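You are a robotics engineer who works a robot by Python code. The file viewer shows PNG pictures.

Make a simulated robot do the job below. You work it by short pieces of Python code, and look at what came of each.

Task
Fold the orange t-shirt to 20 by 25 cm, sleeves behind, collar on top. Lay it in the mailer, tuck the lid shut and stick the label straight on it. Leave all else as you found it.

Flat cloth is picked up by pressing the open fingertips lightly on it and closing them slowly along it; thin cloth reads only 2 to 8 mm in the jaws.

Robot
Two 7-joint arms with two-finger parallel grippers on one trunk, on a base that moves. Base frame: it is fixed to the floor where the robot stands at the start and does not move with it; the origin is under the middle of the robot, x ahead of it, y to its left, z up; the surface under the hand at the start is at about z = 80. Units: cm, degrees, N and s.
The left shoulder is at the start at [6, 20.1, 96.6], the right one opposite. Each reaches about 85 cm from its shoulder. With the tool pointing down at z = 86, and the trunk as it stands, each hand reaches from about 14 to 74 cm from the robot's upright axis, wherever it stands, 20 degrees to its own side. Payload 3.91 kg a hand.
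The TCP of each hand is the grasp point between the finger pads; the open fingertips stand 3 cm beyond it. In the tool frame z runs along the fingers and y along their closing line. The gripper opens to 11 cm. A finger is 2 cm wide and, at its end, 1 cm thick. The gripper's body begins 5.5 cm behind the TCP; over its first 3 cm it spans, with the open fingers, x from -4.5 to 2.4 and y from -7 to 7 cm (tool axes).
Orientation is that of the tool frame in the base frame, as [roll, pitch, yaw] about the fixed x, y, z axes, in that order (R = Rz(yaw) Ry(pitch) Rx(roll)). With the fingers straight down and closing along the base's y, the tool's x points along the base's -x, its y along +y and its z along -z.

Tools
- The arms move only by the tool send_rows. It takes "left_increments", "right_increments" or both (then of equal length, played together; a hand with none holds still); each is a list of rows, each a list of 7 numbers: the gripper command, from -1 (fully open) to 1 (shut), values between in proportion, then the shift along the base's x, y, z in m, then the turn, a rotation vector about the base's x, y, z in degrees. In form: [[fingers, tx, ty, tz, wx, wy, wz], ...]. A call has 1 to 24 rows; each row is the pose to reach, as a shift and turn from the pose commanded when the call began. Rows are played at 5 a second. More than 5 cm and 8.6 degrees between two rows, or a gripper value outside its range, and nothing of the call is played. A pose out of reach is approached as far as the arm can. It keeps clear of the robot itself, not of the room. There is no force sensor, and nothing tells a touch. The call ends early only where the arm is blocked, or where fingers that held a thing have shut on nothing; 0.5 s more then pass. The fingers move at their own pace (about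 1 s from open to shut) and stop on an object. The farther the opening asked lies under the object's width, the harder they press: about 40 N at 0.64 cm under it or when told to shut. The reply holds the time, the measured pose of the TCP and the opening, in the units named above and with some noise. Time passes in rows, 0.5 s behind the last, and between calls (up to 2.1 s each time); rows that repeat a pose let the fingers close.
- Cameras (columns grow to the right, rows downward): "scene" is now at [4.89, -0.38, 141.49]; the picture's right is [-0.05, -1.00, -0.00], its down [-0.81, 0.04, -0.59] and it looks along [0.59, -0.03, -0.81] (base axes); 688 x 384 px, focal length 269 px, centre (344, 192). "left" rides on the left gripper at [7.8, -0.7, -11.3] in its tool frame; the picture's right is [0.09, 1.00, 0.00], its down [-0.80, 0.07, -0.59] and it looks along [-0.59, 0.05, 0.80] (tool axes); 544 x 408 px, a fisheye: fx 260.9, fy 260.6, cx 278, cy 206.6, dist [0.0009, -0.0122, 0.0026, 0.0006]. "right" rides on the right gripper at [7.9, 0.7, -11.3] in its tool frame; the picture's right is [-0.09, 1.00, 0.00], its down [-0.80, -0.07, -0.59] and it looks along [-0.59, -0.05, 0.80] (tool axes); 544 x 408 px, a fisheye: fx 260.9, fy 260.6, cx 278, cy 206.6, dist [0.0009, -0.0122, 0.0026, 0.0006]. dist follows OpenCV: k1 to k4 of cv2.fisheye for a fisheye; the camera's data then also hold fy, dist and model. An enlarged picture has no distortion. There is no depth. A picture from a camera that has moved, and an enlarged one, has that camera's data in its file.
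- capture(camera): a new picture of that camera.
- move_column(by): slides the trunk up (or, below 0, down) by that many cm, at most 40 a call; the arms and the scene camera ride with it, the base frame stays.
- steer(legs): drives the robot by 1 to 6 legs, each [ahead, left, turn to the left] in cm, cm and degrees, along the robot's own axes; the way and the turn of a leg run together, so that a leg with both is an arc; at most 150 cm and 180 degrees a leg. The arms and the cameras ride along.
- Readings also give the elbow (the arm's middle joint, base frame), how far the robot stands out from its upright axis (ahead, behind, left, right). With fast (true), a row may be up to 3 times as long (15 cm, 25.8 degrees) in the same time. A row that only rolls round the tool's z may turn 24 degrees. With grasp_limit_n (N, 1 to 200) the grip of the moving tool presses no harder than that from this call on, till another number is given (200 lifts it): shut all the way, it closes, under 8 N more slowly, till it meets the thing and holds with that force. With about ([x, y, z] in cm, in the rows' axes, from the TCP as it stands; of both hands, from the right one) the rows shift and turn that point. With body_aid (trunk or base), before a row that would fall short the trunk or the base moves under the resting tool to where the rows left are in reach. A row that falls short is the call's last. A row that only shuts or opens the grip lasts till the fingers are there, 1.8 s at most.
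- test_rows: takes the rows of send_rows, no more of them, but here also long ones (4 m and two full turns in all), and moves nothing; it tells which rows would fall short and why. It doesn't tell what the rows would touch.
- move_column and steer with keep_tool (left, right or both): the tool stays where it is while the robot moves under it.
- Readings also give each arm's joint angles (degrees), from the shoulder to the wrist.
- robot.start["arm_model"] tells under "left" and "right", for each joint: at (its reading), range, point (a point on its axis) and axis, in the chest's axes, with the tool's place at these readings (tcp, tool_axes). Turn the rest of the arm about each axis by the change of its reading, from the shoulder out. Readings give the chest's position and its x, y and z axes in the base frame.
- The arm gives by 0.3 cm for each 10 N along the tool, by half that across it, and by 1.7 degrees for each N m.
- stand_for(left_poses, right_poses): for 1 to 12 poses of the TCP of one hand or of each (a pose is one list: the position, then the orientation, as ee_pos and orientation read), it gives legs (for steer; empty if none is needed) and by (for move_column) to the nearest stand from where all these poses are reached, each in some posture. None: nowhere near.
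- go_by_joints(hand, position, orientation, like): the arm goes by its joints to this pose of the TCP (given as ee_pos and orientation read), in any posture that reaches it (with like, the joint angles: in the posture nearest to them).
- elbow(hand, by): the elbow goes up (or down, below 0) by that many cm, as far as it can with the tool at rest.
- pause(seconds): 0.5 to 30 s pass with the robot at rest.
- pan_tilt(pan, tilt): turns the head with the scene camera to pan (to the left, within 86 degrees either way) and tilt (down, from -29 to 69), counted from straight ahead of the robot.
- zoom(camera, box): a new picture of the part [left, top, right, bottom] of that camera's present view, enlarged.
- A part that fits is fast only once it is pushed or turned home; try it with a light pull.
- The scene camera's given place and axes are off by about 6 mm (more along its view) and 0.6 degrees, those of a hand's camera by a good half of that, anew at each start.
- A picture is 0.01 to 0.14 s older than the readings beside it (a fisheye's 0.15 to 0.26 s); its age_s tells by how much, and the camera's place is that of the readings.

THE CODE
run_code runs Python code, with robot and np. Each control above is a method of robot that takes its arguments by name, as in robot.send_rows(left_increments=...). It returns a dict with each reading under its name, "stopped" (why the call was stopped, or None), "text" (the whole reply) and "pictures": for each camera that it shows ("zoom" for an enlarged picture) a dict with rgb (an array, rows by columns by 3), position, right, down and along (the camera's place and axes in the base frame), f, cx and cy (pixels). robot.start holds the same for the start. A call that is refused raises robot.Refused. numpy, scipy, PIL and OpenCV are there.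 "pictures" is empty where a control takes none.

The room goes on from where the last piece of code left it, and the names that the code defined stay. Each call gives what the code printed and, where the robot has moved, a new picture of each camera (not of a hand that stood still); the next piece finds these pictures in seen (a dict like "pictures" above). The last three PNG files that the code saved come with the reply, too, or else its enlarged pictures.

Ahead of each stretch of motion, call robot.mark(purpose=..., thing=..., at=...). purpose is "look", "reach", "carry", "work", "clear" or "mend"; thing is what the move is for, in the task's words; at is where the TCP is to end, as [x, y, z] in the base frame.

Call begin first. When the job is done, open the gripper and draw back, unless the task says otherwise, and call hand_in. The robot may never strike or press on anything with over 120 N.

Request:
begin()

```text
The code runs in /workdir/runs/start0.
time_s: 0.0
left_ee_pos: [42.44, 13.49, 96.03]
left_orientation: [180.0, 0.0, 179.9]
left_finger_gap: 11.0
left_joint angles: [-19.9, 19.7, -0.1, 99.7, -20.2, 68.9, 28.5]
left_elbow: [16.7, 27.4, 127.8]
right_ee_pos: [39.58, -20.49, 99.72]
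right_orientation: [180.0, -0.2, -180.0]
right_finger_gap: 11.0
right_joint angles: [-8.6, 8.8, 5.2, 101.9, -21.0, 75.3, 20.2]
right_elbow: [11.1, -30.9, 128.3]
trunk travel left (down, up): [-41.0, 18.0]
robot x, y, heading: [-0.03, 0.03, -0.1]
stands out: [48.0, 29.0, 34.0, 38.0]
chest position: [0.15, -0.02, 96.59]
chest axes: [[1.0, 0.0, -0.0015], [0.0, 1.0, 0.0002], [0.0015, -0.0002, 1.0]]
head pan, tilt: [-2.7, 53.8]
at 0 s; pictures: scene, right, left
```

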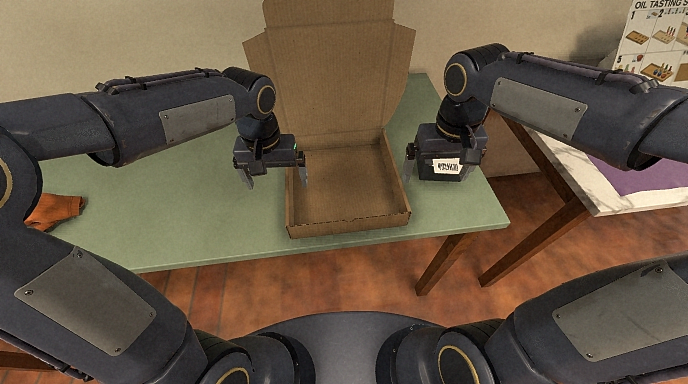

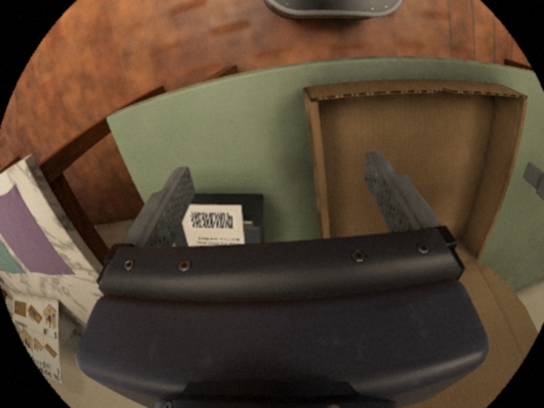

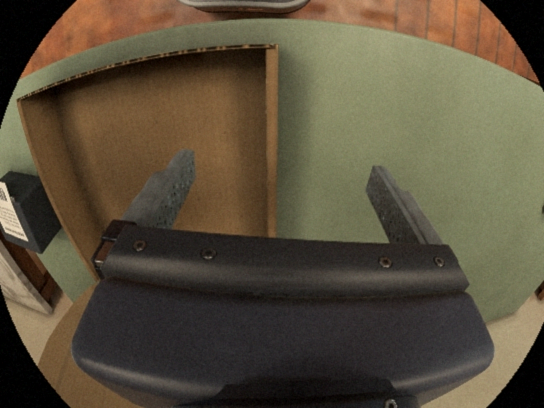

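```python
print(robot.start.keys())
for k,v in robot.start.items():
    if k not in ('pictures',): print(k, v)
for k,v in robot.start['pictures'].items():
    print(k,{a:b for a,b in v.items() if a!='rgb'})
z=robot.zoom(camera='scene',box=[220,0,480,260])
z=robot.zoom(camera='scene',box=[380,100,520,220])
print(z['pictures']['zoom'].keys())
```

```text
dict_keys(['stopped', 'text', 'time_s', 'left_ee_pos', 'left_orientation', 'left_finger_gap', 'left_joint angles', 'left_elbow', 'right_ee_pos', 'right_orientation', 'right_finger_gap', 'right_joint angles', 'right_elbow', 'trunk travel left (down, up)', 'robot x, y, heading', 'stands out', 'chest position', 'chest axes', 'head pan, tilt', 'pictures', 'arm_model'])
stopped None
text time_s: 0.0
left_ee_pos: [42.44, 13.49, 96.03]
left_orientation: [180.0, 0.0, 179.9]
left_finger_gap: 11.0
left_joint angles: [-19.9, 19.7, -0.1, 99.7, -20.2, 68.9, 28.5]
left_elbow: [16.7, 27.4, 127.8]
right_ee_pos: [39.58, -20.49, 99.72]
right_orientation: [180.0, -0.2, -180.0]
right_finger_gap: 11.0
right_joint angles: [-8.6, 8.8, 5.2, 101.9, -21.0, 75.3, 20.2]
right_elbow: [11.1, -30.9, 128.3]
trunk travel left (down, up): [-41.0, 18.0]
robot x, y, heading: [-0.03, 0.03, -0.1]
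stands out: [48.0, 29.0, 34.0, 38.0]
chest position: [0.15, -0.02, 96.59]
chest axes: [[1.0, 0.0, -0.0015], [0.0, 1.0, 0.0002], [0.0015, -0.0002, 1.0]]
head pan, tilt: [-2.7, 53.8]
time_s 0.0
left_ee_pos [42.44, 13.49, 96.03]
left_orientation [180.0, 0.0, 179.9]
left_finger_gap 11.0
left_joint angles [-19.9, 19.7, -0.1, 99.7, -20.2, 68.9, 28.5]
left_elbow [16.7, 27.4, 127.8]
right_ee_pos [39.58, -20.49, 99.72]
right_orientation [180.0, -0.2, -180.0]
right_finger_gap 11.0
right_joint angles [-8.6, 8.8, 5.2, 101.9, -21.0, 75.3, 20.2]
right_elbow [11.1, -30.9, 128.3]
trunk travel left (down, up) [-41.0, 18.0]
robot x, y, heading [-0.03, 0.03, -0.1]
stands out [48.0, 29.0, 34.0, 38.0]
chest position [0.15, -0.02, 96.59]
chest axes [[1.0, 0.0, -0.0015], [0.0, 1.0, 0.0002], [0.0015, -0.0002, 1.0]]
head pan, tilt [-2.7, 53.8]
arm_model {'left': {'at': [-19.91, 19.68, -0.1, 99.71, -20.21, 68.87, 28.48], 'range': [[-129.0, 129.0], [-84.0, 118.0], [-147.0, 147.0], [2.0, 152.0], [-164.0, 164.0], [-115.0, 115.0], [-172.0, 172.0]], 'point': [[5.88, 14.64, -15.09], [5.85, 20.16, 0.03], [9.05, 22.34, 9.4], [16.51, 27.43, 31.27], [24.7, 22.99, 27.69], [42.11, 13.53, 20.08], [42.12, 13.53, 13.08]], 'axis': [[-0.0014, 0.3431, 0.9393], [0.3411, 0.8832, -0.322], [-0.3153, -0.2153, -0.9243], [0.3395, 0.8839, -0.3217], [-0.8204, 0.4456, 0.3585], [0.4776, 0.8786, 0.0009], [-0.0022, 0.0002, 1.0]], 'slides': [False, False, False, False, False, False, False], 'tcp': [42.15, 13.53, -0.42], 'tool_axes': [[-1.0, 0.0009, -0.0022], [0.0009, 1.0, -0.0002], [0.0022, -0.0002, -1.0]]}, 'right': {'at': [-8.58, 8.84, 5.17, 101.91, -20.99, 75.33, 20.2], 'range': [[-129.0, 129.0], [-84.0, 118.0], [-147.0, 147.0], [2.0, 152.0], [-164.0, 164.0], [-115.0, 115.0], [-172.0, 172.0]], 'point': [[5.88, -14.61, -15.08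], [5.85, -20.12, 0.03], [7.38, -23.34, 9.53], [10.94, -30.84, 31.68], [20.01, -27.51, 29.15], [39.27, -20.43, 23.77], [39.27, -20.44, 16.77]], 'axis': [[0.0014, 0.3427, -0.9394], [-0.1497, 0.9289, 0.3387], [0.1506, -0.3171, 0.9364], [-0.2371, 0.9079, 0.3456], [0.908, 0.3336, -0.2535], [-0.3451, 0.9386, -0.0009], [0.0001, -0.0009, -1.0]], 'slides': [False, False, False, False, False, False, False], 'tcp': [39.27, -20.45, 3.27], 'tool_axes': [[-1.0, 0.0003, -0.0001], [0.0003, 1.0, -0.0009], [0.0001, -0.0009, -1.0]]}}
scene {'position': array([  4.89,  -0.38, 141.49]), 'right': array([-4.690e-02, -9.989e-01, -1.000e-04]), 'down': array([-0.8066,  0.0379, -0.5899]), 'along': array([ 0.5892, -0.0276, -0.8075]), 'f': 269.0, 'cx': 344.0, 'cy': 192.0, 'age_s': 0.016}
right {'position': array([ 31.74, -19.73, 111.04]), 'right': array([ 0.088 ,  0.9961, -0.0011]), 'down': array([ 0.8028, -0.0703,  0.5922]), 'along': array([ 0.5898, -0.0529, -0.8058]), 'f': 260.9, 'cx': 278.0, 'cy': 206.6, 'fy': 260.6, 'dist': array([ 0.0009, -0.0122,  0.0026,  0.0006]), 'model': 'fisheye', 'age_s': 0.188}
left {'position': array([ 34.55,  12.81, 107.28]), 'right': array([-8.760e-02,  9.962e-01,  2.000e-04]), 'down': array([0.8015, 0.0704, 0.5939]), 'along': array([ 0.5916,  0.0522, -0.8046]), 'f': 260.9, 'cx': 278.0, 'cy': 206.6, 'fy': 260.6, 'dist': array([ 0.0009, -0.0122,  0.0026,  0.0006]), 'model': 'fisheye', 'age_s': 0.212}
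dict_keys(['position', 'right', 'down', 'along', 'f', 'cx', 'cy', 'age_s', 'rgb'])
at 0 s; pictures: 002_zoom.png, 003_zoom.png
```

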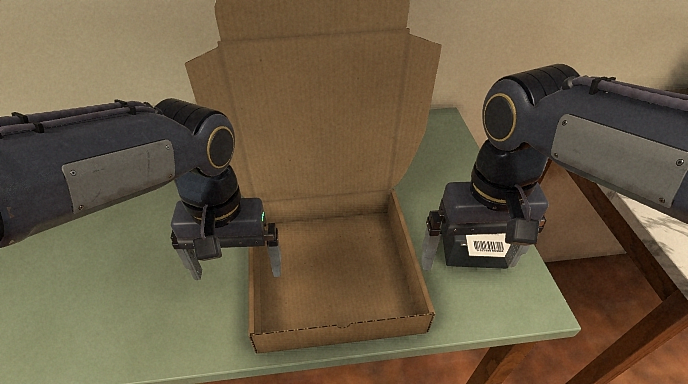

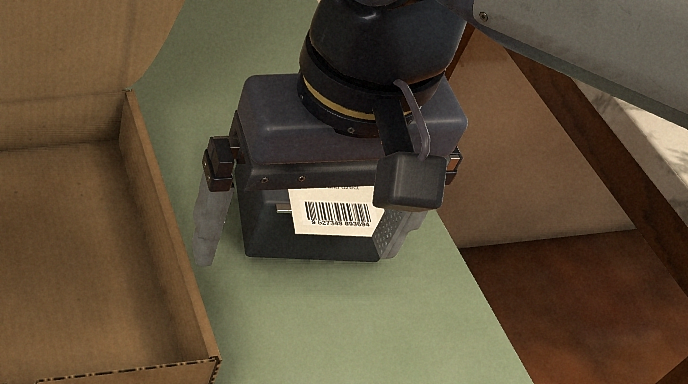

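```python
import cv2, json
from PIL import Image
from scipy.spatial.transform import Rotation as Rot
def ray(p,u,v):
    if p.get('model')=='fisheye':
        K=np.array([[p['f'],0,p['cx']],[0,p['fy'],p['cy']],[0,0,1]])
        x,y=cv2.fisheye.undistortPoints(np.array([[[u,v]]],float),K,np.array(p['dist'],float))[0,0]
    else:
        x=(u-p['cx'])/p['f']; y=(v-p['cy'])/p['f']
    d=np.array(p['along'])+x*np.array(p['right'])+y*np.array(p['down'])
    return d/np.linalg.norm(d)
def hit(p,u,v,z=80):
    d=ray(p,u,v); o=np.array(p['position'])
    return o+d*(z-o[2])/d[2]
def proj(p,P):
    P=np.atleast_2d(np.array(P,float))-np.array(p['position'])
    c=np.stack([P@p['right'],P@p['down'],P@p['along']],1)
    if p.get('model')=='fisheye':
        r=np.hypot(c[:,0],c[:,1]); th=np.arctan2(r,c[:,2]); k=p['dist']
        td=th*(1+k[0]*th**2+k[1]*th**4+k[2]*th**6+k[3]*th**8)
        return np.stack([p['cx']+p['f']*td*c[:,0]/np.maximum(r,1e-9),p['cy']+p['fy']*td*c[:,1]/np.maximum(r,1e-9)],1)
    return np.stack([p['cx']+p['f']*c[:,0]/c[:,2],p['cy']+p['f']*c[:,1]/c[:,2]],1)
def tri(obs):
    A=np.zeros((3,3));b=np.zeros(3)
    for p,u,v in obs:
        d=ray(p,u,v);M=np.eye(3)-np.outer(d,d);A+=M;b+=M@np.array(p['position'])
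    X=np.linalg.solve(A,b)
    res=[float(np.linalg.norm(np.cross(X-p['position'],ray(p,u,v)))) for p,u,v in obs]
    return X,res
np.set_printoptions(precision=2,suppress=True)
P0=robot.start['pictures']
s=P0['scene']
for n,(u,v) in dict(tabFR=(510,226),tabFL=(140,273),tabBR=(426,73),boxFLb=(290,239),boxFRb=(407,226)).items():
    print(n,hit(s,u,v))
robot.mark(purpose='look',thing='orange t-shirt',at=[42.4,13.5,96])
r=robot.pan_tilt(pan=50,tilt=45)
print(r['text'])
```

```text
tabFR [ 36.84 -44.94  80.  ]
tabFL [28.73 45.9  80.  ]
tabBR [109.71 -39.63  80.  ]
boxFLb [35.8  11.74 80.  ]
boxFRb [ 38.09 -18.28  80.  ]
time_s: 1.6
left_ee_pos: [42.44, 13.48, 96.07]
left_orientation: [180.0, -0.1, 179.9]
left_finger_gap: 11.0
left_joint angles: [-19.9, 19.7, -0.1, 99.6, -20.2, 69.0, 28.5]
left_elbow: [16.7, 27.4, 127.8]
right_ee_pos: [39.58, -20.5, 99.75]
right_orientation: [180.0, -0.2, -180.0]
right_finger_gap: 11.0
right_joint angles: [-8.6, 8.9, 5.2, 101.8, -20.9, 75.4, 20.2]
right_elbow: [11.1, -30.9, 128.3]
trunk travel left (down, up): [-41.0, 18.0]
robot x, y, heading: [-0.03, 0.03, -0.1]
stands out: [48.0, 29.0, 34.0, 38.0]
chest position: [0.15, -0.01, 96.59]
chest axes: [[1.0, 0.0, -0.0015], [0.0, 1.0, 0.0002], [0.0015, -0.0002, 1.0]]
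head pan, tilt: [50.0, 45.0]
at 2 s; pictures: scene
```

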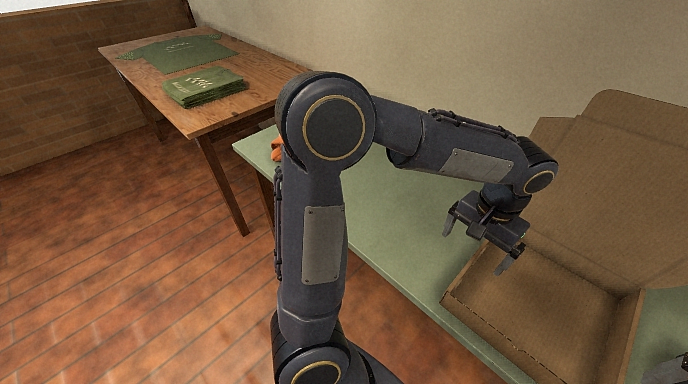

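```python
s1=seen['scene']
print(hit(s,85,200),hit(s,30,228),hit(s,50,195))
print(hit(s1,232,146),hit(s1,275,124),hit(s1,272,150),hit(s1,355,260),hit(s1,500,383))
Image.fromarray(s['rgb'][150:280,0:160]).resize((960,780),Image.LANCZOS).save('a.png')
z=robot.zoom(camera='scene',box=[220,100,340,200]);Image.fromarray(z['pictures']['zoom']['rgb']).save('b.png')
z=robot.zoom(camera='scene',box=[90,20,300,140]);Image.fromarray(z['pictures']['zoom']['rgb']).save('c.png')
```

```text
[50.39 69.33 80.  ] [42.08 78.95 80.  ] [52.59 80.04 80.  ]
[ 25.42 103.14  80.  ] [ 46.86 106.73  80.  ] [36.28 90.51 80.  ] [28.87 33.37 80.  ] [32.49 -4.61 80.  ]
at 2 s; pictures: a.png, b.png, c.png
```

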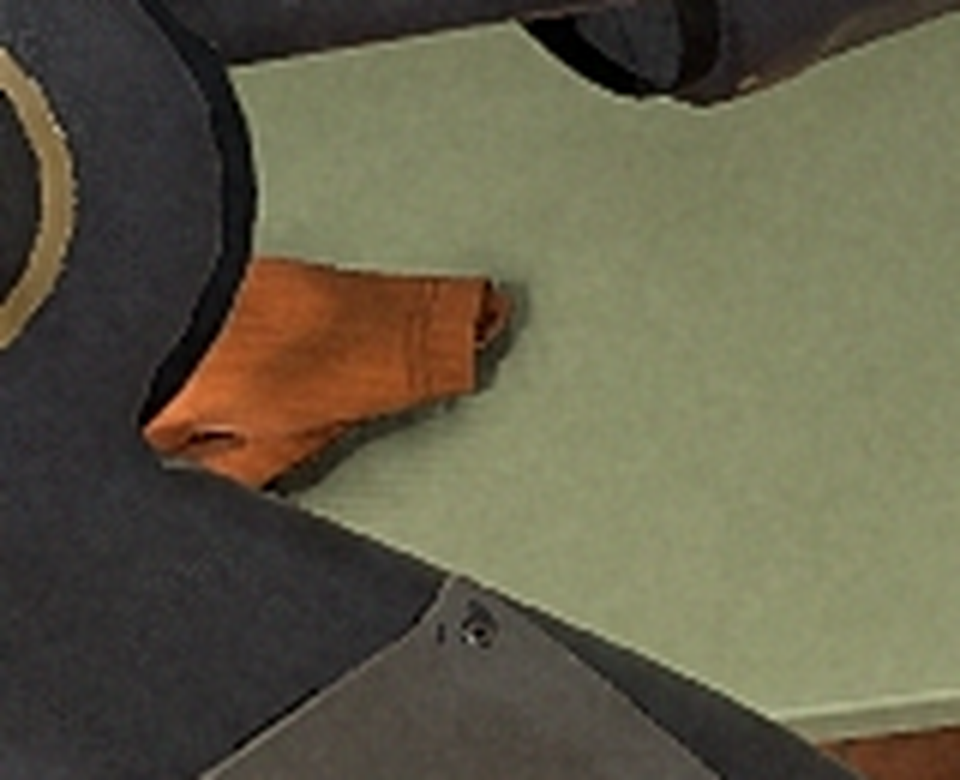

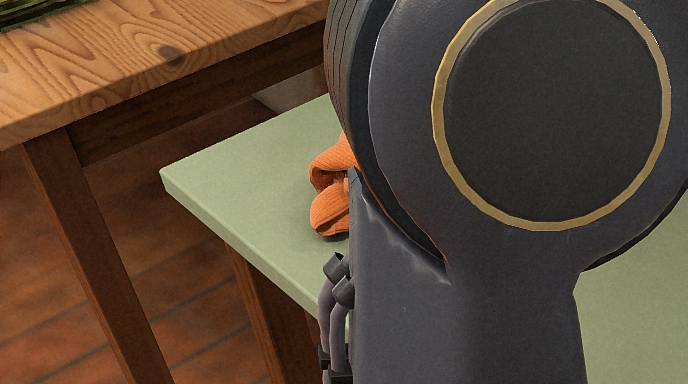

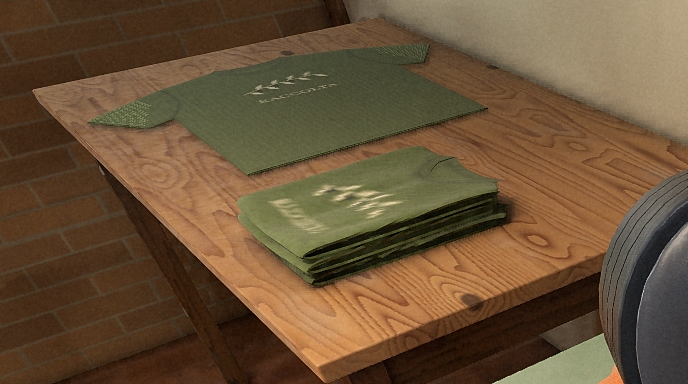

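```python
Z={}
def zoom(name,cam,box,save=None):
    z=robot.zoom(camera=cam,box=[int(b) for b in box])['pictures']['zoom']; Z[name]=z
    if save: Image.fromarray(z['rgb']).save(save)
    return z
zoom('m1','scene',[430,230,688,384],'a.png')
zoom('m2','scene',[480,80,688,230],'b.png')
zoom('m3','right',[280,60,544,260],'c.png')
zoom('m4','left',[0,20,300,245])
zoom('m5','right',[140,170,280,270])
# green shirt size for reference
g=zoom('g','scene',[90,20,300,140])
for n,(u,v) in dict(sl1=(90,122),sl2=(430,43),hem1=(248,174),hem2=(487,108),col=(275,62)).items(): print(n,hit(g,u,v,78))
```

```text
sl1 [  8.06 254.35  78.  ]
sl2 [ 86.1  263.78  78.  ]
hem1 [ 25.91 203.05  78.  ]
hem2 [ 76.21 208.04  78.  ]
col [ 50.54 272.82  78.  ]
at 2 s; pictures: a.png, b.png, c.png
```

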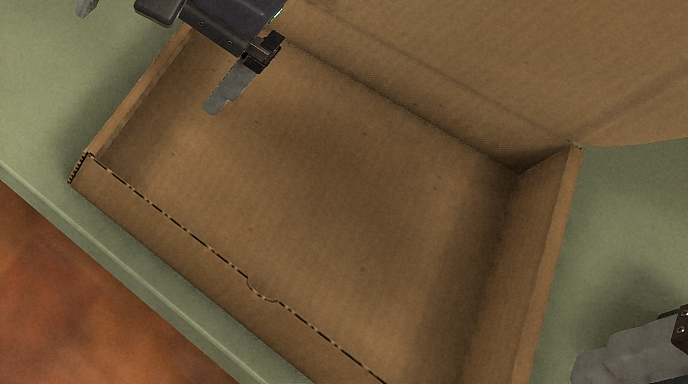

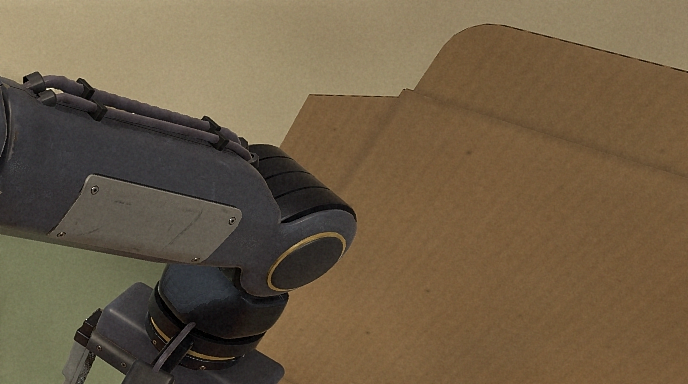

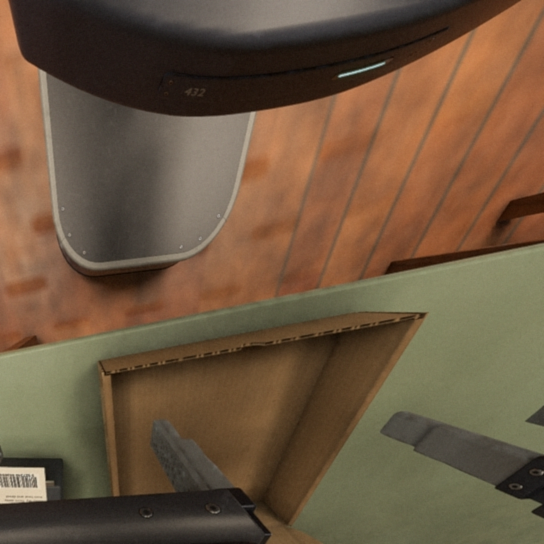

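```python
TH=np.radians(4.4)
RW=Rot.from_euler('z',TH).as_matrix()
def W2B(p): return RW@np.array(p,float)
def B2W(p): return RW.T@np.array(p,float)
def hw(p,u,v,z=80): return B2W(hit(p,u,v,z))
def pw(p,P): return proj(p,(np.atleast_2d(np.array(P,float)))@RW.T)
ST={'r':r}
def upd(r,show=True):
    ST['r']=r
    if show:
        print('t',r['time_s'],'stopped',r['stopped'])
        for h in('left','right'):
            print(' ',h,'W',B2W(r[h+'_ee_pos']),'ori',r[h+'_orientation'],'gap',r[h+'_finger_gap'],'q',r[h+'_joint angles'],'elb',B2W(r[h+'_elbow']))
        b=r['robot x, y, heading'];print('  base W',B2W([b[0],b[1],0])[:2],'hd',round(b[2]-np.degrees(TH),2),'chest z',r['chest position'][2])
    return r
def leg_to(a,b,hd=0):
    x,y,h=ST['r']['robot x, y, heading']
    T=W2B([a,b,0]); d=T[:2]-[x,y]; th=np.degrees(TH)+hd-h
    ang=np.radians(h+th/2); c,s_=np.cos(ang),np.sin(ang)
    k=1 if abs(th)<1e-3 else np.radians(th/2)/np.sin(np.radians(th/2))
    return [float(k*(c*d[0]+s_*d[1])),float(k*(-s_*d[0]+c*d[1])),float(th)]
leg=leg_to(3,60);print(leg)
robot.mark(purpose='reach',thing='orange t-shirt',at=list(W2B([45.4,73.5,96])))
upd(robot.steer(legs=[leg]))
upd(robot.pan_tilt(pan=0,tilt=56),False)
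```

```text
[0.6711240506904377, 60.055851689249, 4.5]
t 5.1 stopped None
  left W [45.07 74.29 96.04] ori [-180.0, -0.1, -175.2] gap 11.0 q [-19.9, 19.7, -0.1, 99.7, -20.2, 68.9, 28.4] elb [ 19.21  88.09 127.8 ]
  right W [42.48 40.27 99.71] ori [-180.0, -0.2, -175.2] gap 11.0 q [-8.6, 8.9, 5.2, 101.8, -21.0, 75.4, 20.2] elb [ 14.12  29.7  128.3 ]
  base W [ 2.72 60.44] hd 0.2 chest z 96.59
at 7 s; pictures: scene, right, left
```

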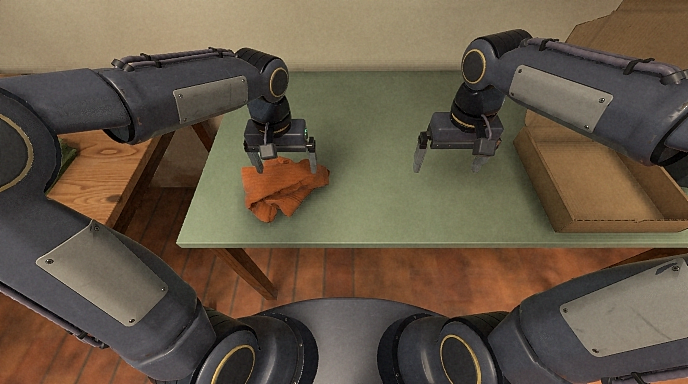

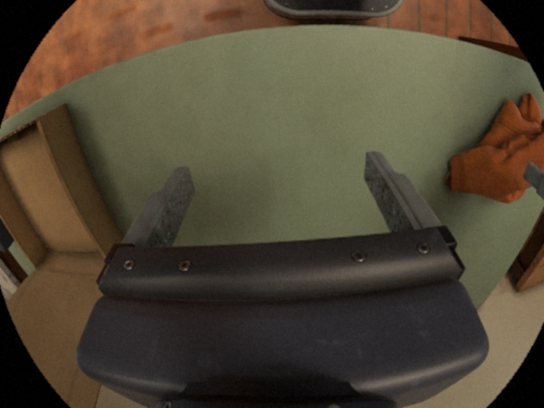

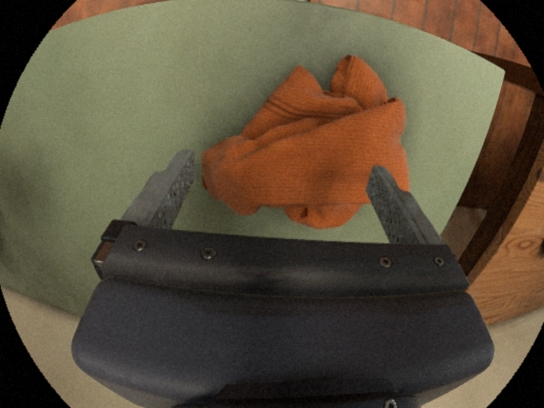

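```python
S2=dict(seen)
zoom('h1','scene',[225,145,345,230],'a.png')
zoom('h2','left',[190,30,430,250],'b.png')
zoom('h3','right',[420,70,544,220],'c.png')
sc=seen['scene']
for n,(u,v) in dict(FL=(177,243),Fm=(500,244),BL=(255,71),Bm=(440,70)).items(): print(n,hw(sc,u,v))
```

```text
FL [ 33.17 101.35  80.  ]
Fm [33.56 22.94 80.  ]
BL [105.33  96.28  80.  ]
Bm [106.59  23.56  80.  ]
at 7 s; pictures: a.png, b.png, c.png
```

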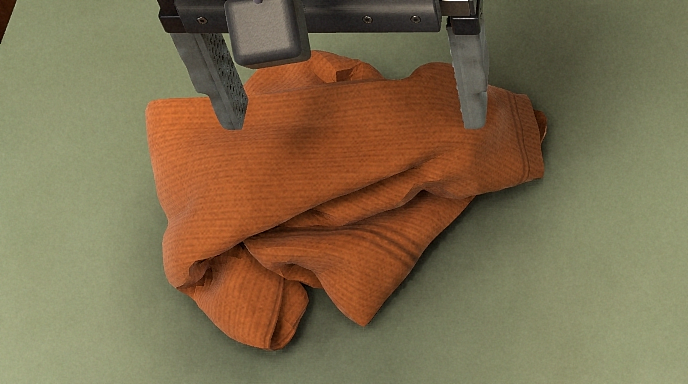

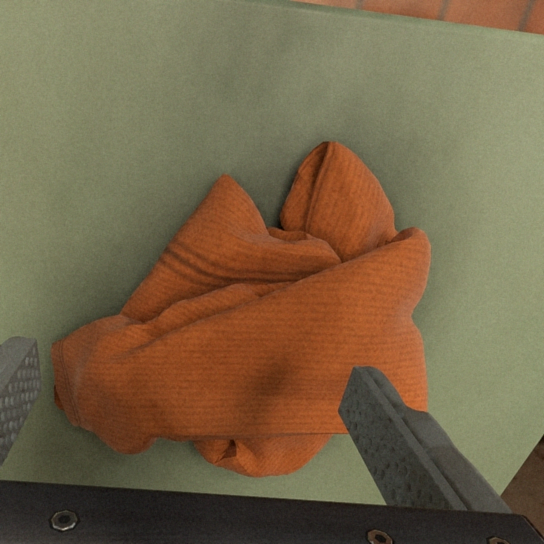

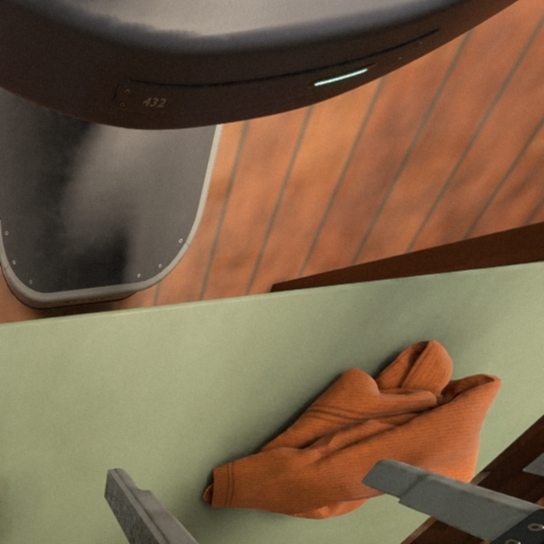

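```python
def big(z,fn,k=2):
    im=Image.fromarray(z['rgb']); im.resize((im.width*k,im.height*k),Image.LANCZOS).save(fn)
big(zoom('h4','scene',[235,155,335,228]),'a.png')
big(zoom('h5','left',[250,45,410,165]),'b.png')
big(zoom('h6','left',[190,110,290,220]),'c.png')
for n,o in dict(corner=[('h1',364,326),('h2',225,175),('h3',350,369)],cuffN=[('h1',543,178),('h2',53,343),('h3',214,467)],loop=[('h1',270,349),('h2',330,141),('h3',428,341)]).items():
    X,res=tri([(Z[a],u,v) for a,u,v in o]);print(n,B2W(X),np.round(res,2))
```

```text
corner [39.64 75.25 80.94] [0.69 0.68 0.17]
cuffN [50.18 65.6  80.34] [0.71 0.5  0.31]
loop [37.65 79.89 82.08] [0.61 0.68 0.22]
at 7 s; pictures: a.png, b.png, c.png
```

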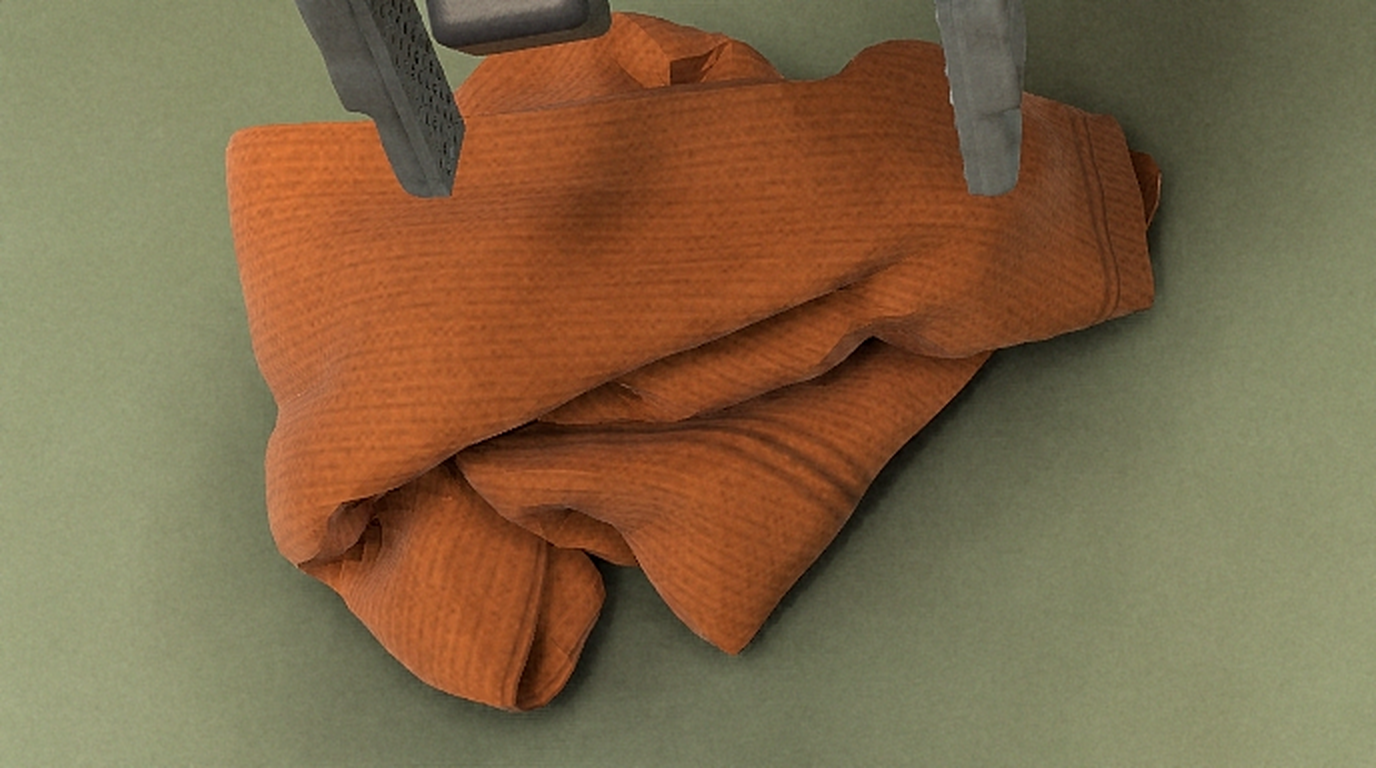

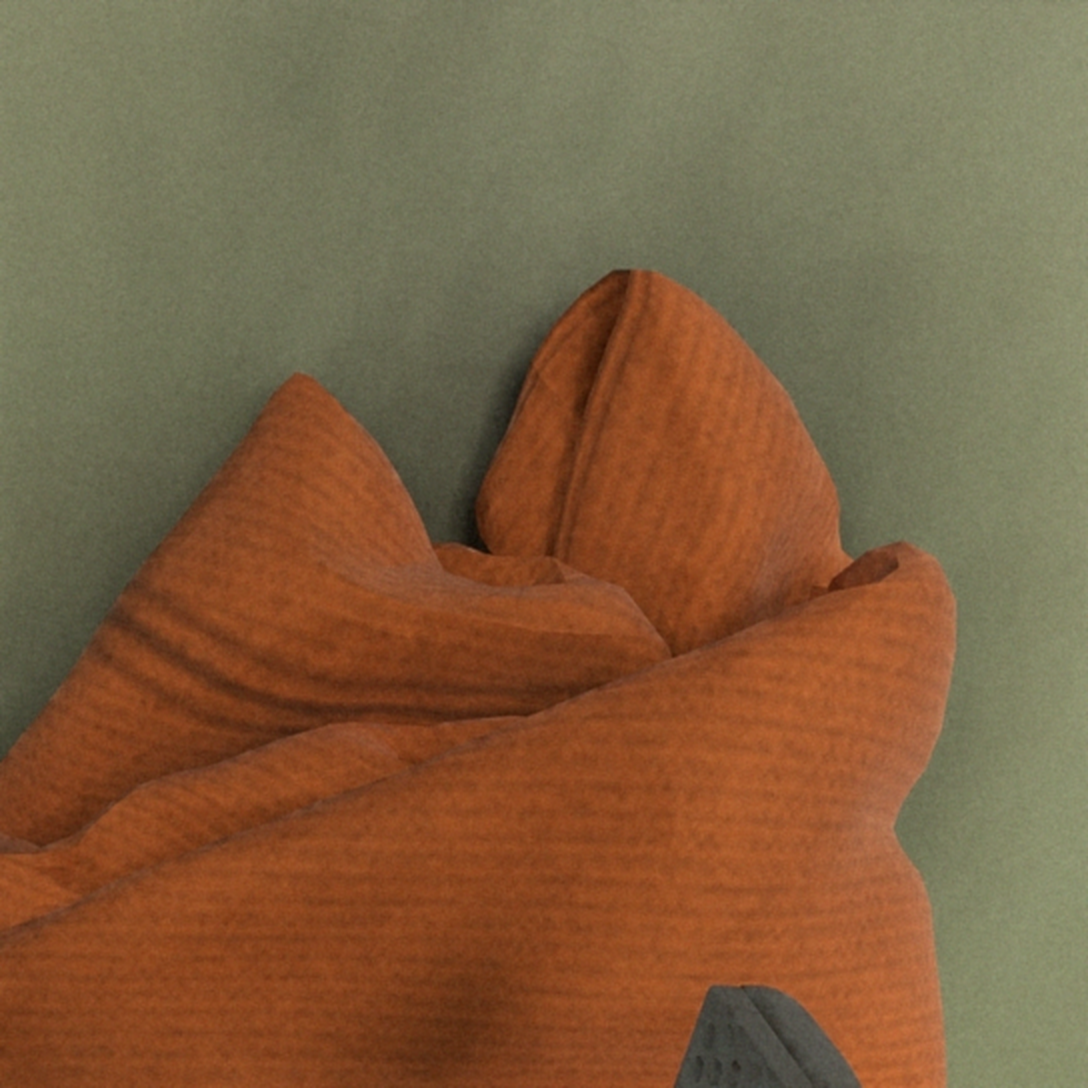

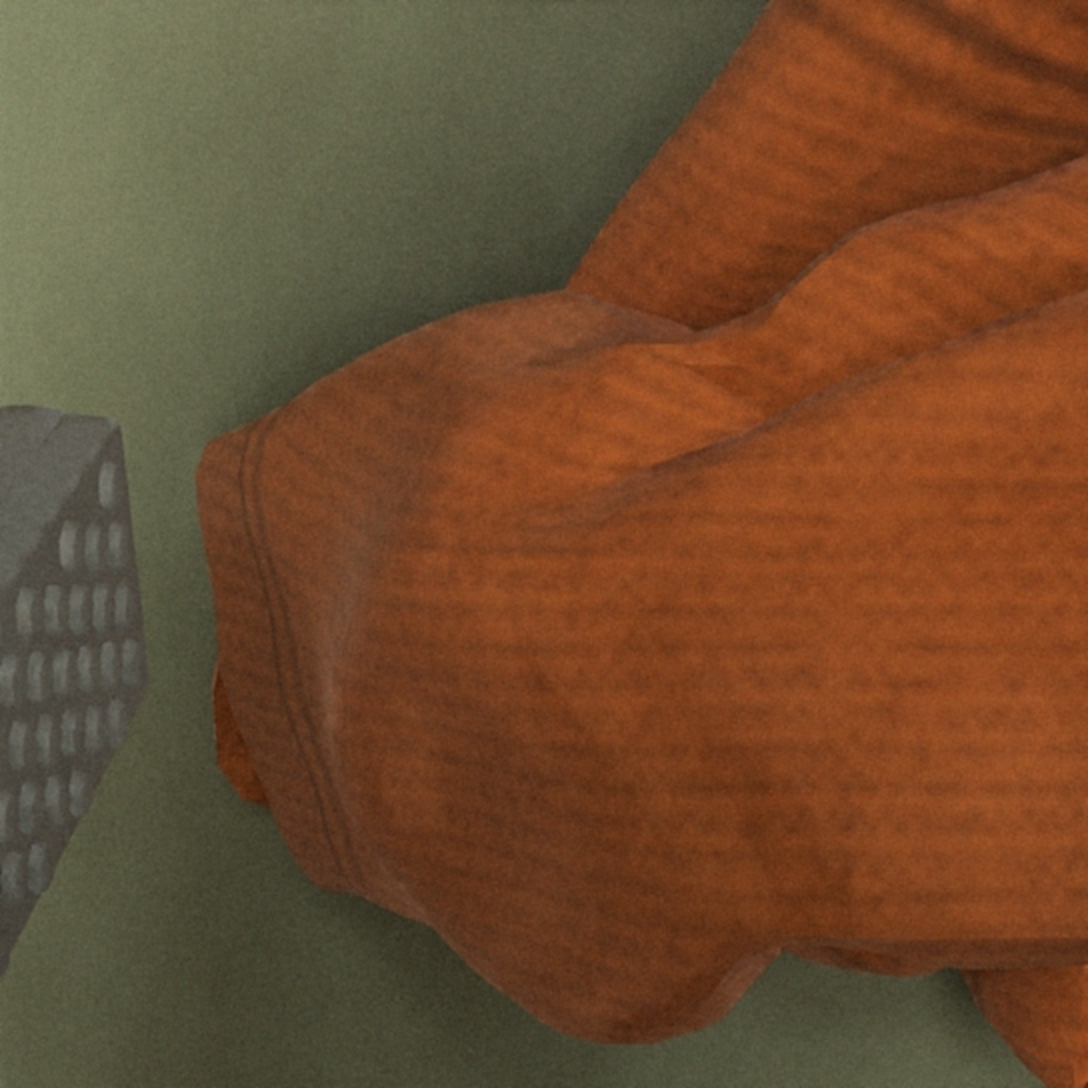

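```python
zoom('c1','scene',[160,225,220,260],'a.png')
zoom('c2','left',[470,40,530,100],'b.png')
lib='''
RD=np.array([[-1,0,0],[0,1,0],[0,0,-1]],float)
def rx(a): return Rot.from_euler('x',a,degrees=True).as_matrix()
def ry(a): return Rot.from_euler('y',a,degrees=True).as_matrix()
def rz(a): return Rot.from_euler('z',a,degrees=True).as_matrix()
def down(yaw=0,fwd=0,left=0):
    # W-frame tool orientation: yaw about z first, then fingers tilted toward +a (fwd) and toward +b (left)
    return rx(left)@ry(-fwd)@rz(yaw)@RD
def meas(h,r=None):
    r=r or ST['r']
    return B2W(r[h+'_ee_pos']), RW.T@Rot.from_euler('xyz',r[h+'_orientation'],degrees=True).as_matrix()
CMD={}; GAP={'left':11.0,'right':11.0}
def sync(hs=('left','right')):
    for h in hs: CMD[h]=meas(h)
def gv(gap): return float(np.clip(1-2*gap/11,-1,1))
def rv(Ra,Rb): return Rot.from_matrix(Rb@Ra.T).as_rotvec(degrees=True)
def plan(L=None,R=None,v=4.0,w=7.5,ns=None,smooth=0):
    # waypoints: (pos|None, R|None, gap|None); both lists of equal length
    wp={h:x for h,x in (('left',L),('right',R)) if x}
    n=len(next(iter(wp.values())))
    cur={h:(np.array(CMD[h][0]),CMD[h][1],GAP[h]) for h in wp}
    out={h:[] for h in wp}
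    for i in range(n):
        tg={}
        k=1
        for h in wp:
            p,Rm,g=wp[h][i]
            p=cur[h][0] if p is None else np.array(p,float); Rm=cur[h][1] if Rm is None else Rm; g=cur[h][2] if g is None else g
            tg[h]=(p,Rm,g)
            vi=v[i] if isinstance(v,(list,tuple)) else v
            k=max(k,int(np.ceil(np.linalg.norm(p-cur[h][0])/vi-1e-6)),int(np.ceil(np.linalg.norm(rv(cur[h][1],Rm))/w-1e-6)))
        if ns and ns[i]: k=max(k,ns[i])
        for h in wp:
            p0,R0,g0=cur[h];p,Rm,g=tg[h];r_=rv(R0,Rm)
            for j in range(1,k+1):
                t=j/k
                out[h].append((p0+(p-p0)*t,Rot.from_rotvec(r_*t,degrees=True).as_matrix()@R0,g0+(g-g0)*t))
            cur[h]=tg[h]
    for _ in range(smooth):
        for h in out:
            P=np.array([CMD[h][0]]+[o[0] for o in out[h]])
            Q=P.copy(); Q[1:-1]=0.25*P[:-2]+0.5*P[1:-1]+0.25*P[2:]
            out[h]=[(Q[i+1],o[1],o[2]) for i,o in enumerate(out[h])]
    return out
def torows(h,seq):
    p0,R0=CMD[h]
    return [[gv(g)]+list(map(float,RW@(p-p0)/100))+list(map(float,RW@rv(R0,Rm))) for p,Rm,g in seq]
def test(pl):
    n=len(next(iter(pl.values())))
    idx=list(range(n)) if n<=24 else sorted(set(np.linspace(0,n-1,24).round().astype(int)))
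    r=robot.test_rows(**{h+'_increments':torows(h,[pl[h][i] for i in idx]) for h in pl})
    print('TEST n',n,':',r['text']); return r
def play(pl,show=True,**kw):
    n=len(next(iter(pl.values())))
    m=int(np.ceil(n/24)); sz=int(np.ceil(n/m))
    for i in range(0,n,sz):
        r=robot.send_rows(**{h+'_increments':torows(h,pl[h][i:i+sz]) for h in pl},**kw)
        for h in pl:
            e=pl[h][min(i+sz,n)-1]; CMD[h]=(e[0],e[1]); GAP[h]=e[2]
        ST['r']=r
        if r['stopped']:
            print('STOPPED',r['text']); sync(list(pl)); break
    upd(r,show)
    if show:
        for h in pl: print('  err',h,meas(h)[0]-CMD[h][0],rv(CMD[h][1],meas(h)[1]))
    return r
def go(L=None,R=None,v=4.0,w=7.5,ns=None,smooth=0,show=True,**kw):
    return play(plan(L,R,v,w,ns,smooth),show,**kw)
def mark(purpose,thing,at): robot.mark(purpose=purpose,thing=thing,at=[float(x) for x in W2B(at)])
def ortho(p,a0,a1,b0,b1,z=80,k=10,fn=None,grid=5):
    # top view: up = +a, left = +b
    A=a1-(np.arange(int((a1-a0)*k))+.5)/k; B=b1-(np.arange(int((b1-b0)*k))+.5)/k
    AA,BB=np.meshgrid(A,B,indexing='ij')
    uv=pw(p,np.stack([AA.ravel(),BB.ravel(),np.full(AA.size,z)],1)).astype(np.float32)
    im=cv2.remap(np.ascontiguousarray(p['rgb']),uv[:,0].reshape(AA.shape),uv[:,1].reshape(AA.shape),cv2.INTER_CUBIC)
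    if grid:
        ov=im.copy()
        for a in np.arange(np.ceil(a0/grid)*grid,a1,grid):
            y=int((a1-a)*k); cv2.line(ov,(0,y),(im.shape[1],y),(255,255,255),1)
        for b in np.arange(np.ceil(b0/grid)*grid,b1,grid):
            x=int((b1-b)*k); cv2.line(ov,(x,0),(x,im.shape[0]),(255,255,255),1)
        im=cv2.addWeighted(ov,.22,im,.78,0)
        for a in np.arange(np.ceil(a0/grid)*grid,a1,grid): cv2.putText(im,'%g'%a,(2,int((a1-a)*k)-2),0,.42,(255,255,0),1)
        for b in np.arange(np.ceil(b0/grid)*grid,b1,grid): cv2.putText(im,'%g'%b,(int((b1-b)*k)+2,12),0,.42,(255,255,0),1)
    if fn: Image.fromarray(im).save(fn)
    return im
'''
exec(lib); sync()
print(CMD)
ortho(Z['h1'],30,65,58,95,z=81,k=24,fn='c.png')
```

```text
{'left': (array([45.08, 74.35, 96.03]), array([[-1.  , -0.01, -0.  ],
       [-0.01,  1.  , -0.  ],
       [ 0.  , -0.  , -1.  ]])), 'right': (array([42.49, 40.33, 99.72]), array([[-1.  , -0.01, -0.  ],
       [-0.01,  1.  , -0.  ],
       [ 0.  , -0.  , -1.  ]]))}
at 7 s; pictures: a.png, b.png, c.png
```

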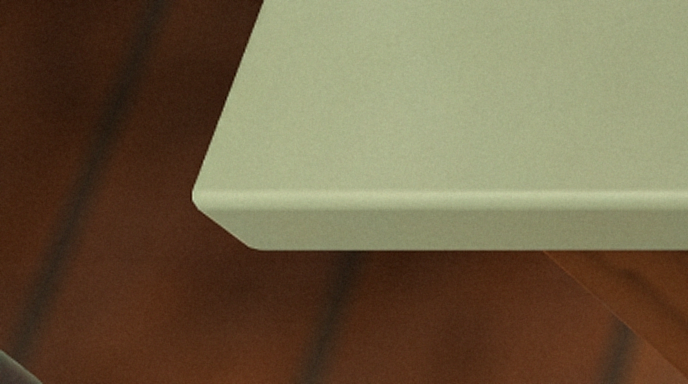

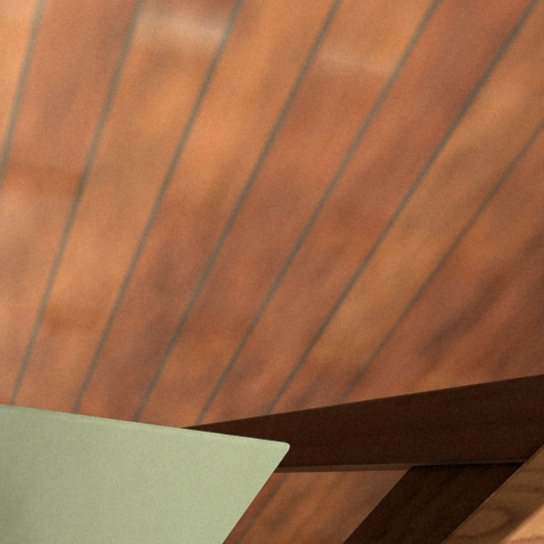

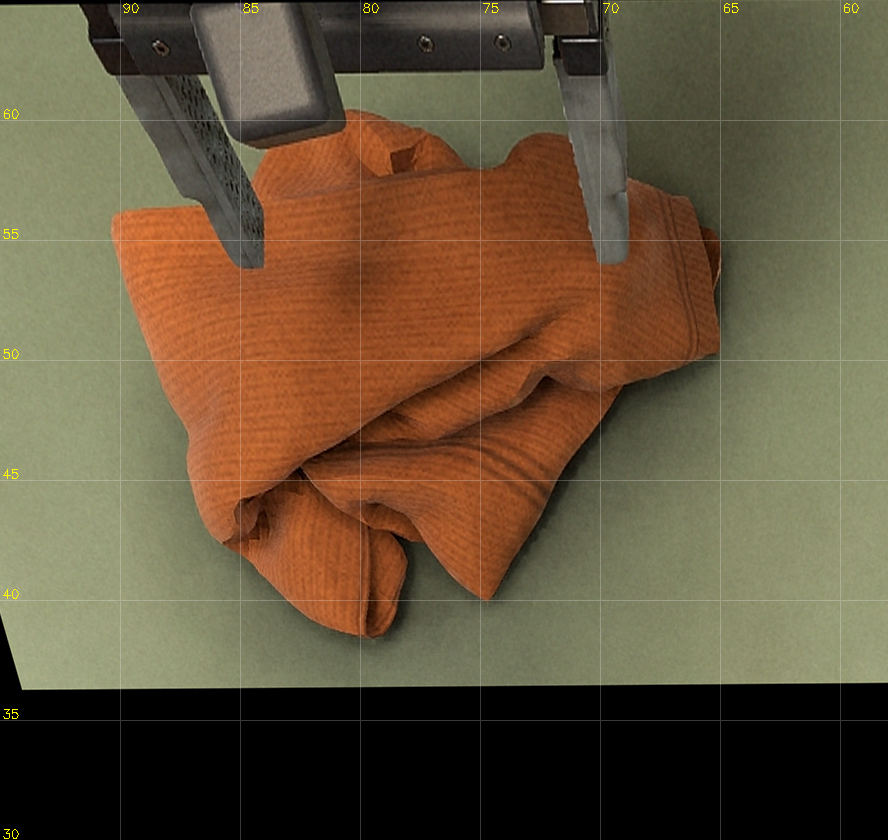

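```python
X,res=tri([(Z['c1'],194,190),(Z['c2'],289,445)]);print('corner',B2W(X),res)
def tips(h,r=None):
    p,Rm=meas(h,r); g=(r or ST['r'])[h+'_finger_gap']
    return np.array([p+Rm@np.array([x,s*(g/2+y),3]) for s in(-1,1) for x,y in((-1,0),(1,0),(1,1),(-1,1))])
def overlay(p,pts,fn,k=2,poly=None):
    im=cv2.resize(np.ascontiguousarray(p['rgb']),None,fx=k,fy=k,interpolation=cv2.INTER_CUBIC)
    for u,v in pw(p,pts): cv2.circle(im,(int((u+.5)*k),int((v+.5)*k)),3,(0,255,255),-1)
    Image.fromarray(im).save(fn)
overlay(zoom('f1','scene',[235,140,335,196]),tips('left'),'a.png')
overlay(zoom('f2','scene',[400,135,500,191]),tips('right'),'b.png')
overlay(S2['left'],np.vstack([tips('left'),tips('right')]),'c.png')
for n,o in dict(hemN=[('h4',1153/2,305/2),('h6',200/2,455/2)],hemF=[('h4',1085/2,112/2),('h6',350/2,888/2)]).items():
    X,res=tri([(Z[a],u,v) for a,u,v in o]);print(n,B2W(X),np.round(res,2))
```

```text
corner [ 32.88 100.83  81.42] [0.19406310950374742, 0.19406310950373487]
hemN [51.26 65.33 79.05] [0.48 0.48]
hemF [57.2  67.27 79.99] [0.39 0.39]
at 7 s; pictures: a.png, b.png, c.png
```

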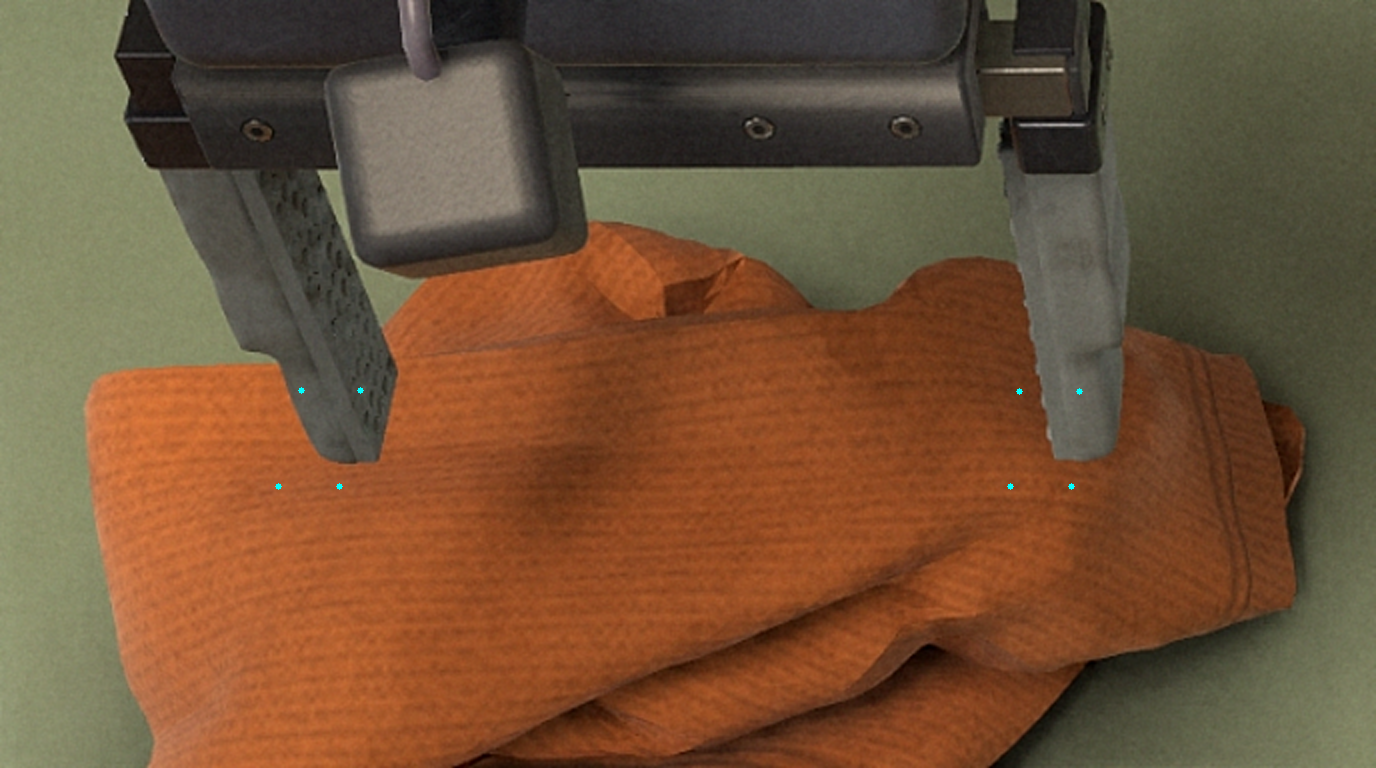

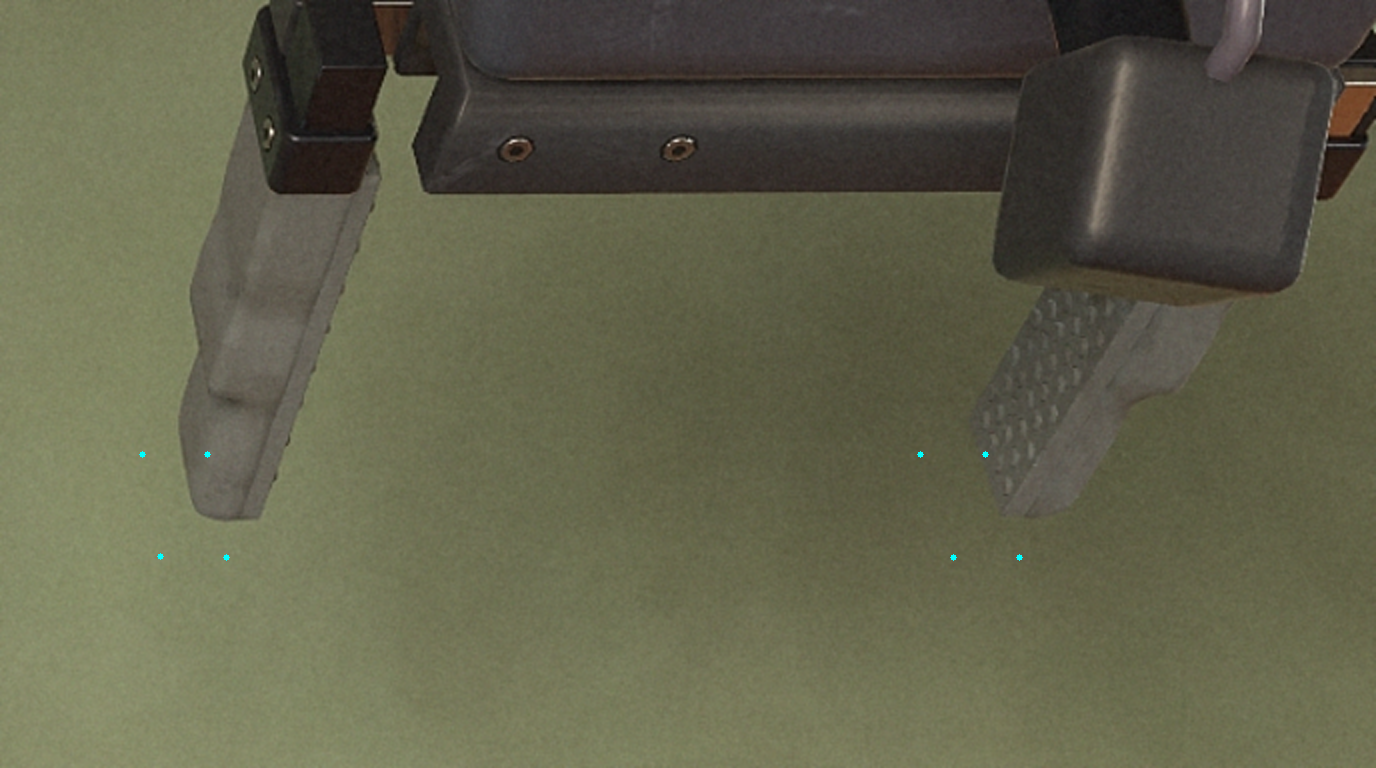

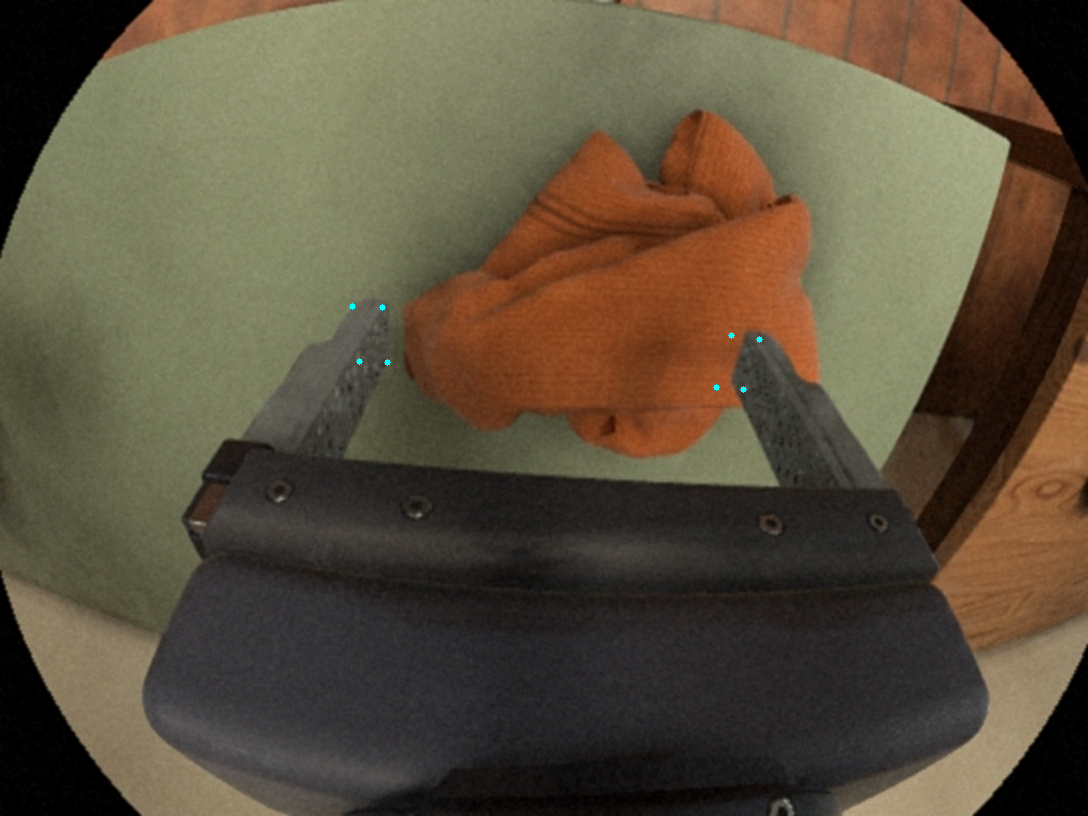

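```python
ims=[]
for n,c,b in (('fl1','left',[165,140,215,190]),('fl2','left',[350,155,400,205]),('fr1','right',[160,155,210,205]),('fr2','right',[350,140,400,190])):
    ims.append(zoom(n,c,b)['rgb']); print(ims[-1].shape)
im=np.vstack([np.hstack(ims[:2]),np.hstack(ims[2:])])
Image.fromarray(np.clip(im.astype(float)*1.6,0,255).astype(np.uint8)).save('a.png')
zoom('lr','left',[0,170,60,250],'b.png')
zoom('rl','right',[500,150,544,210],'c.png')
R2=dict(ST['r'])
```

```text
(544, 544, 3)
(544, 544, 3)
(544, 544, 3)
(544, 544, 3)
at 7 s; pictures: a.png, b.png, c.png
```

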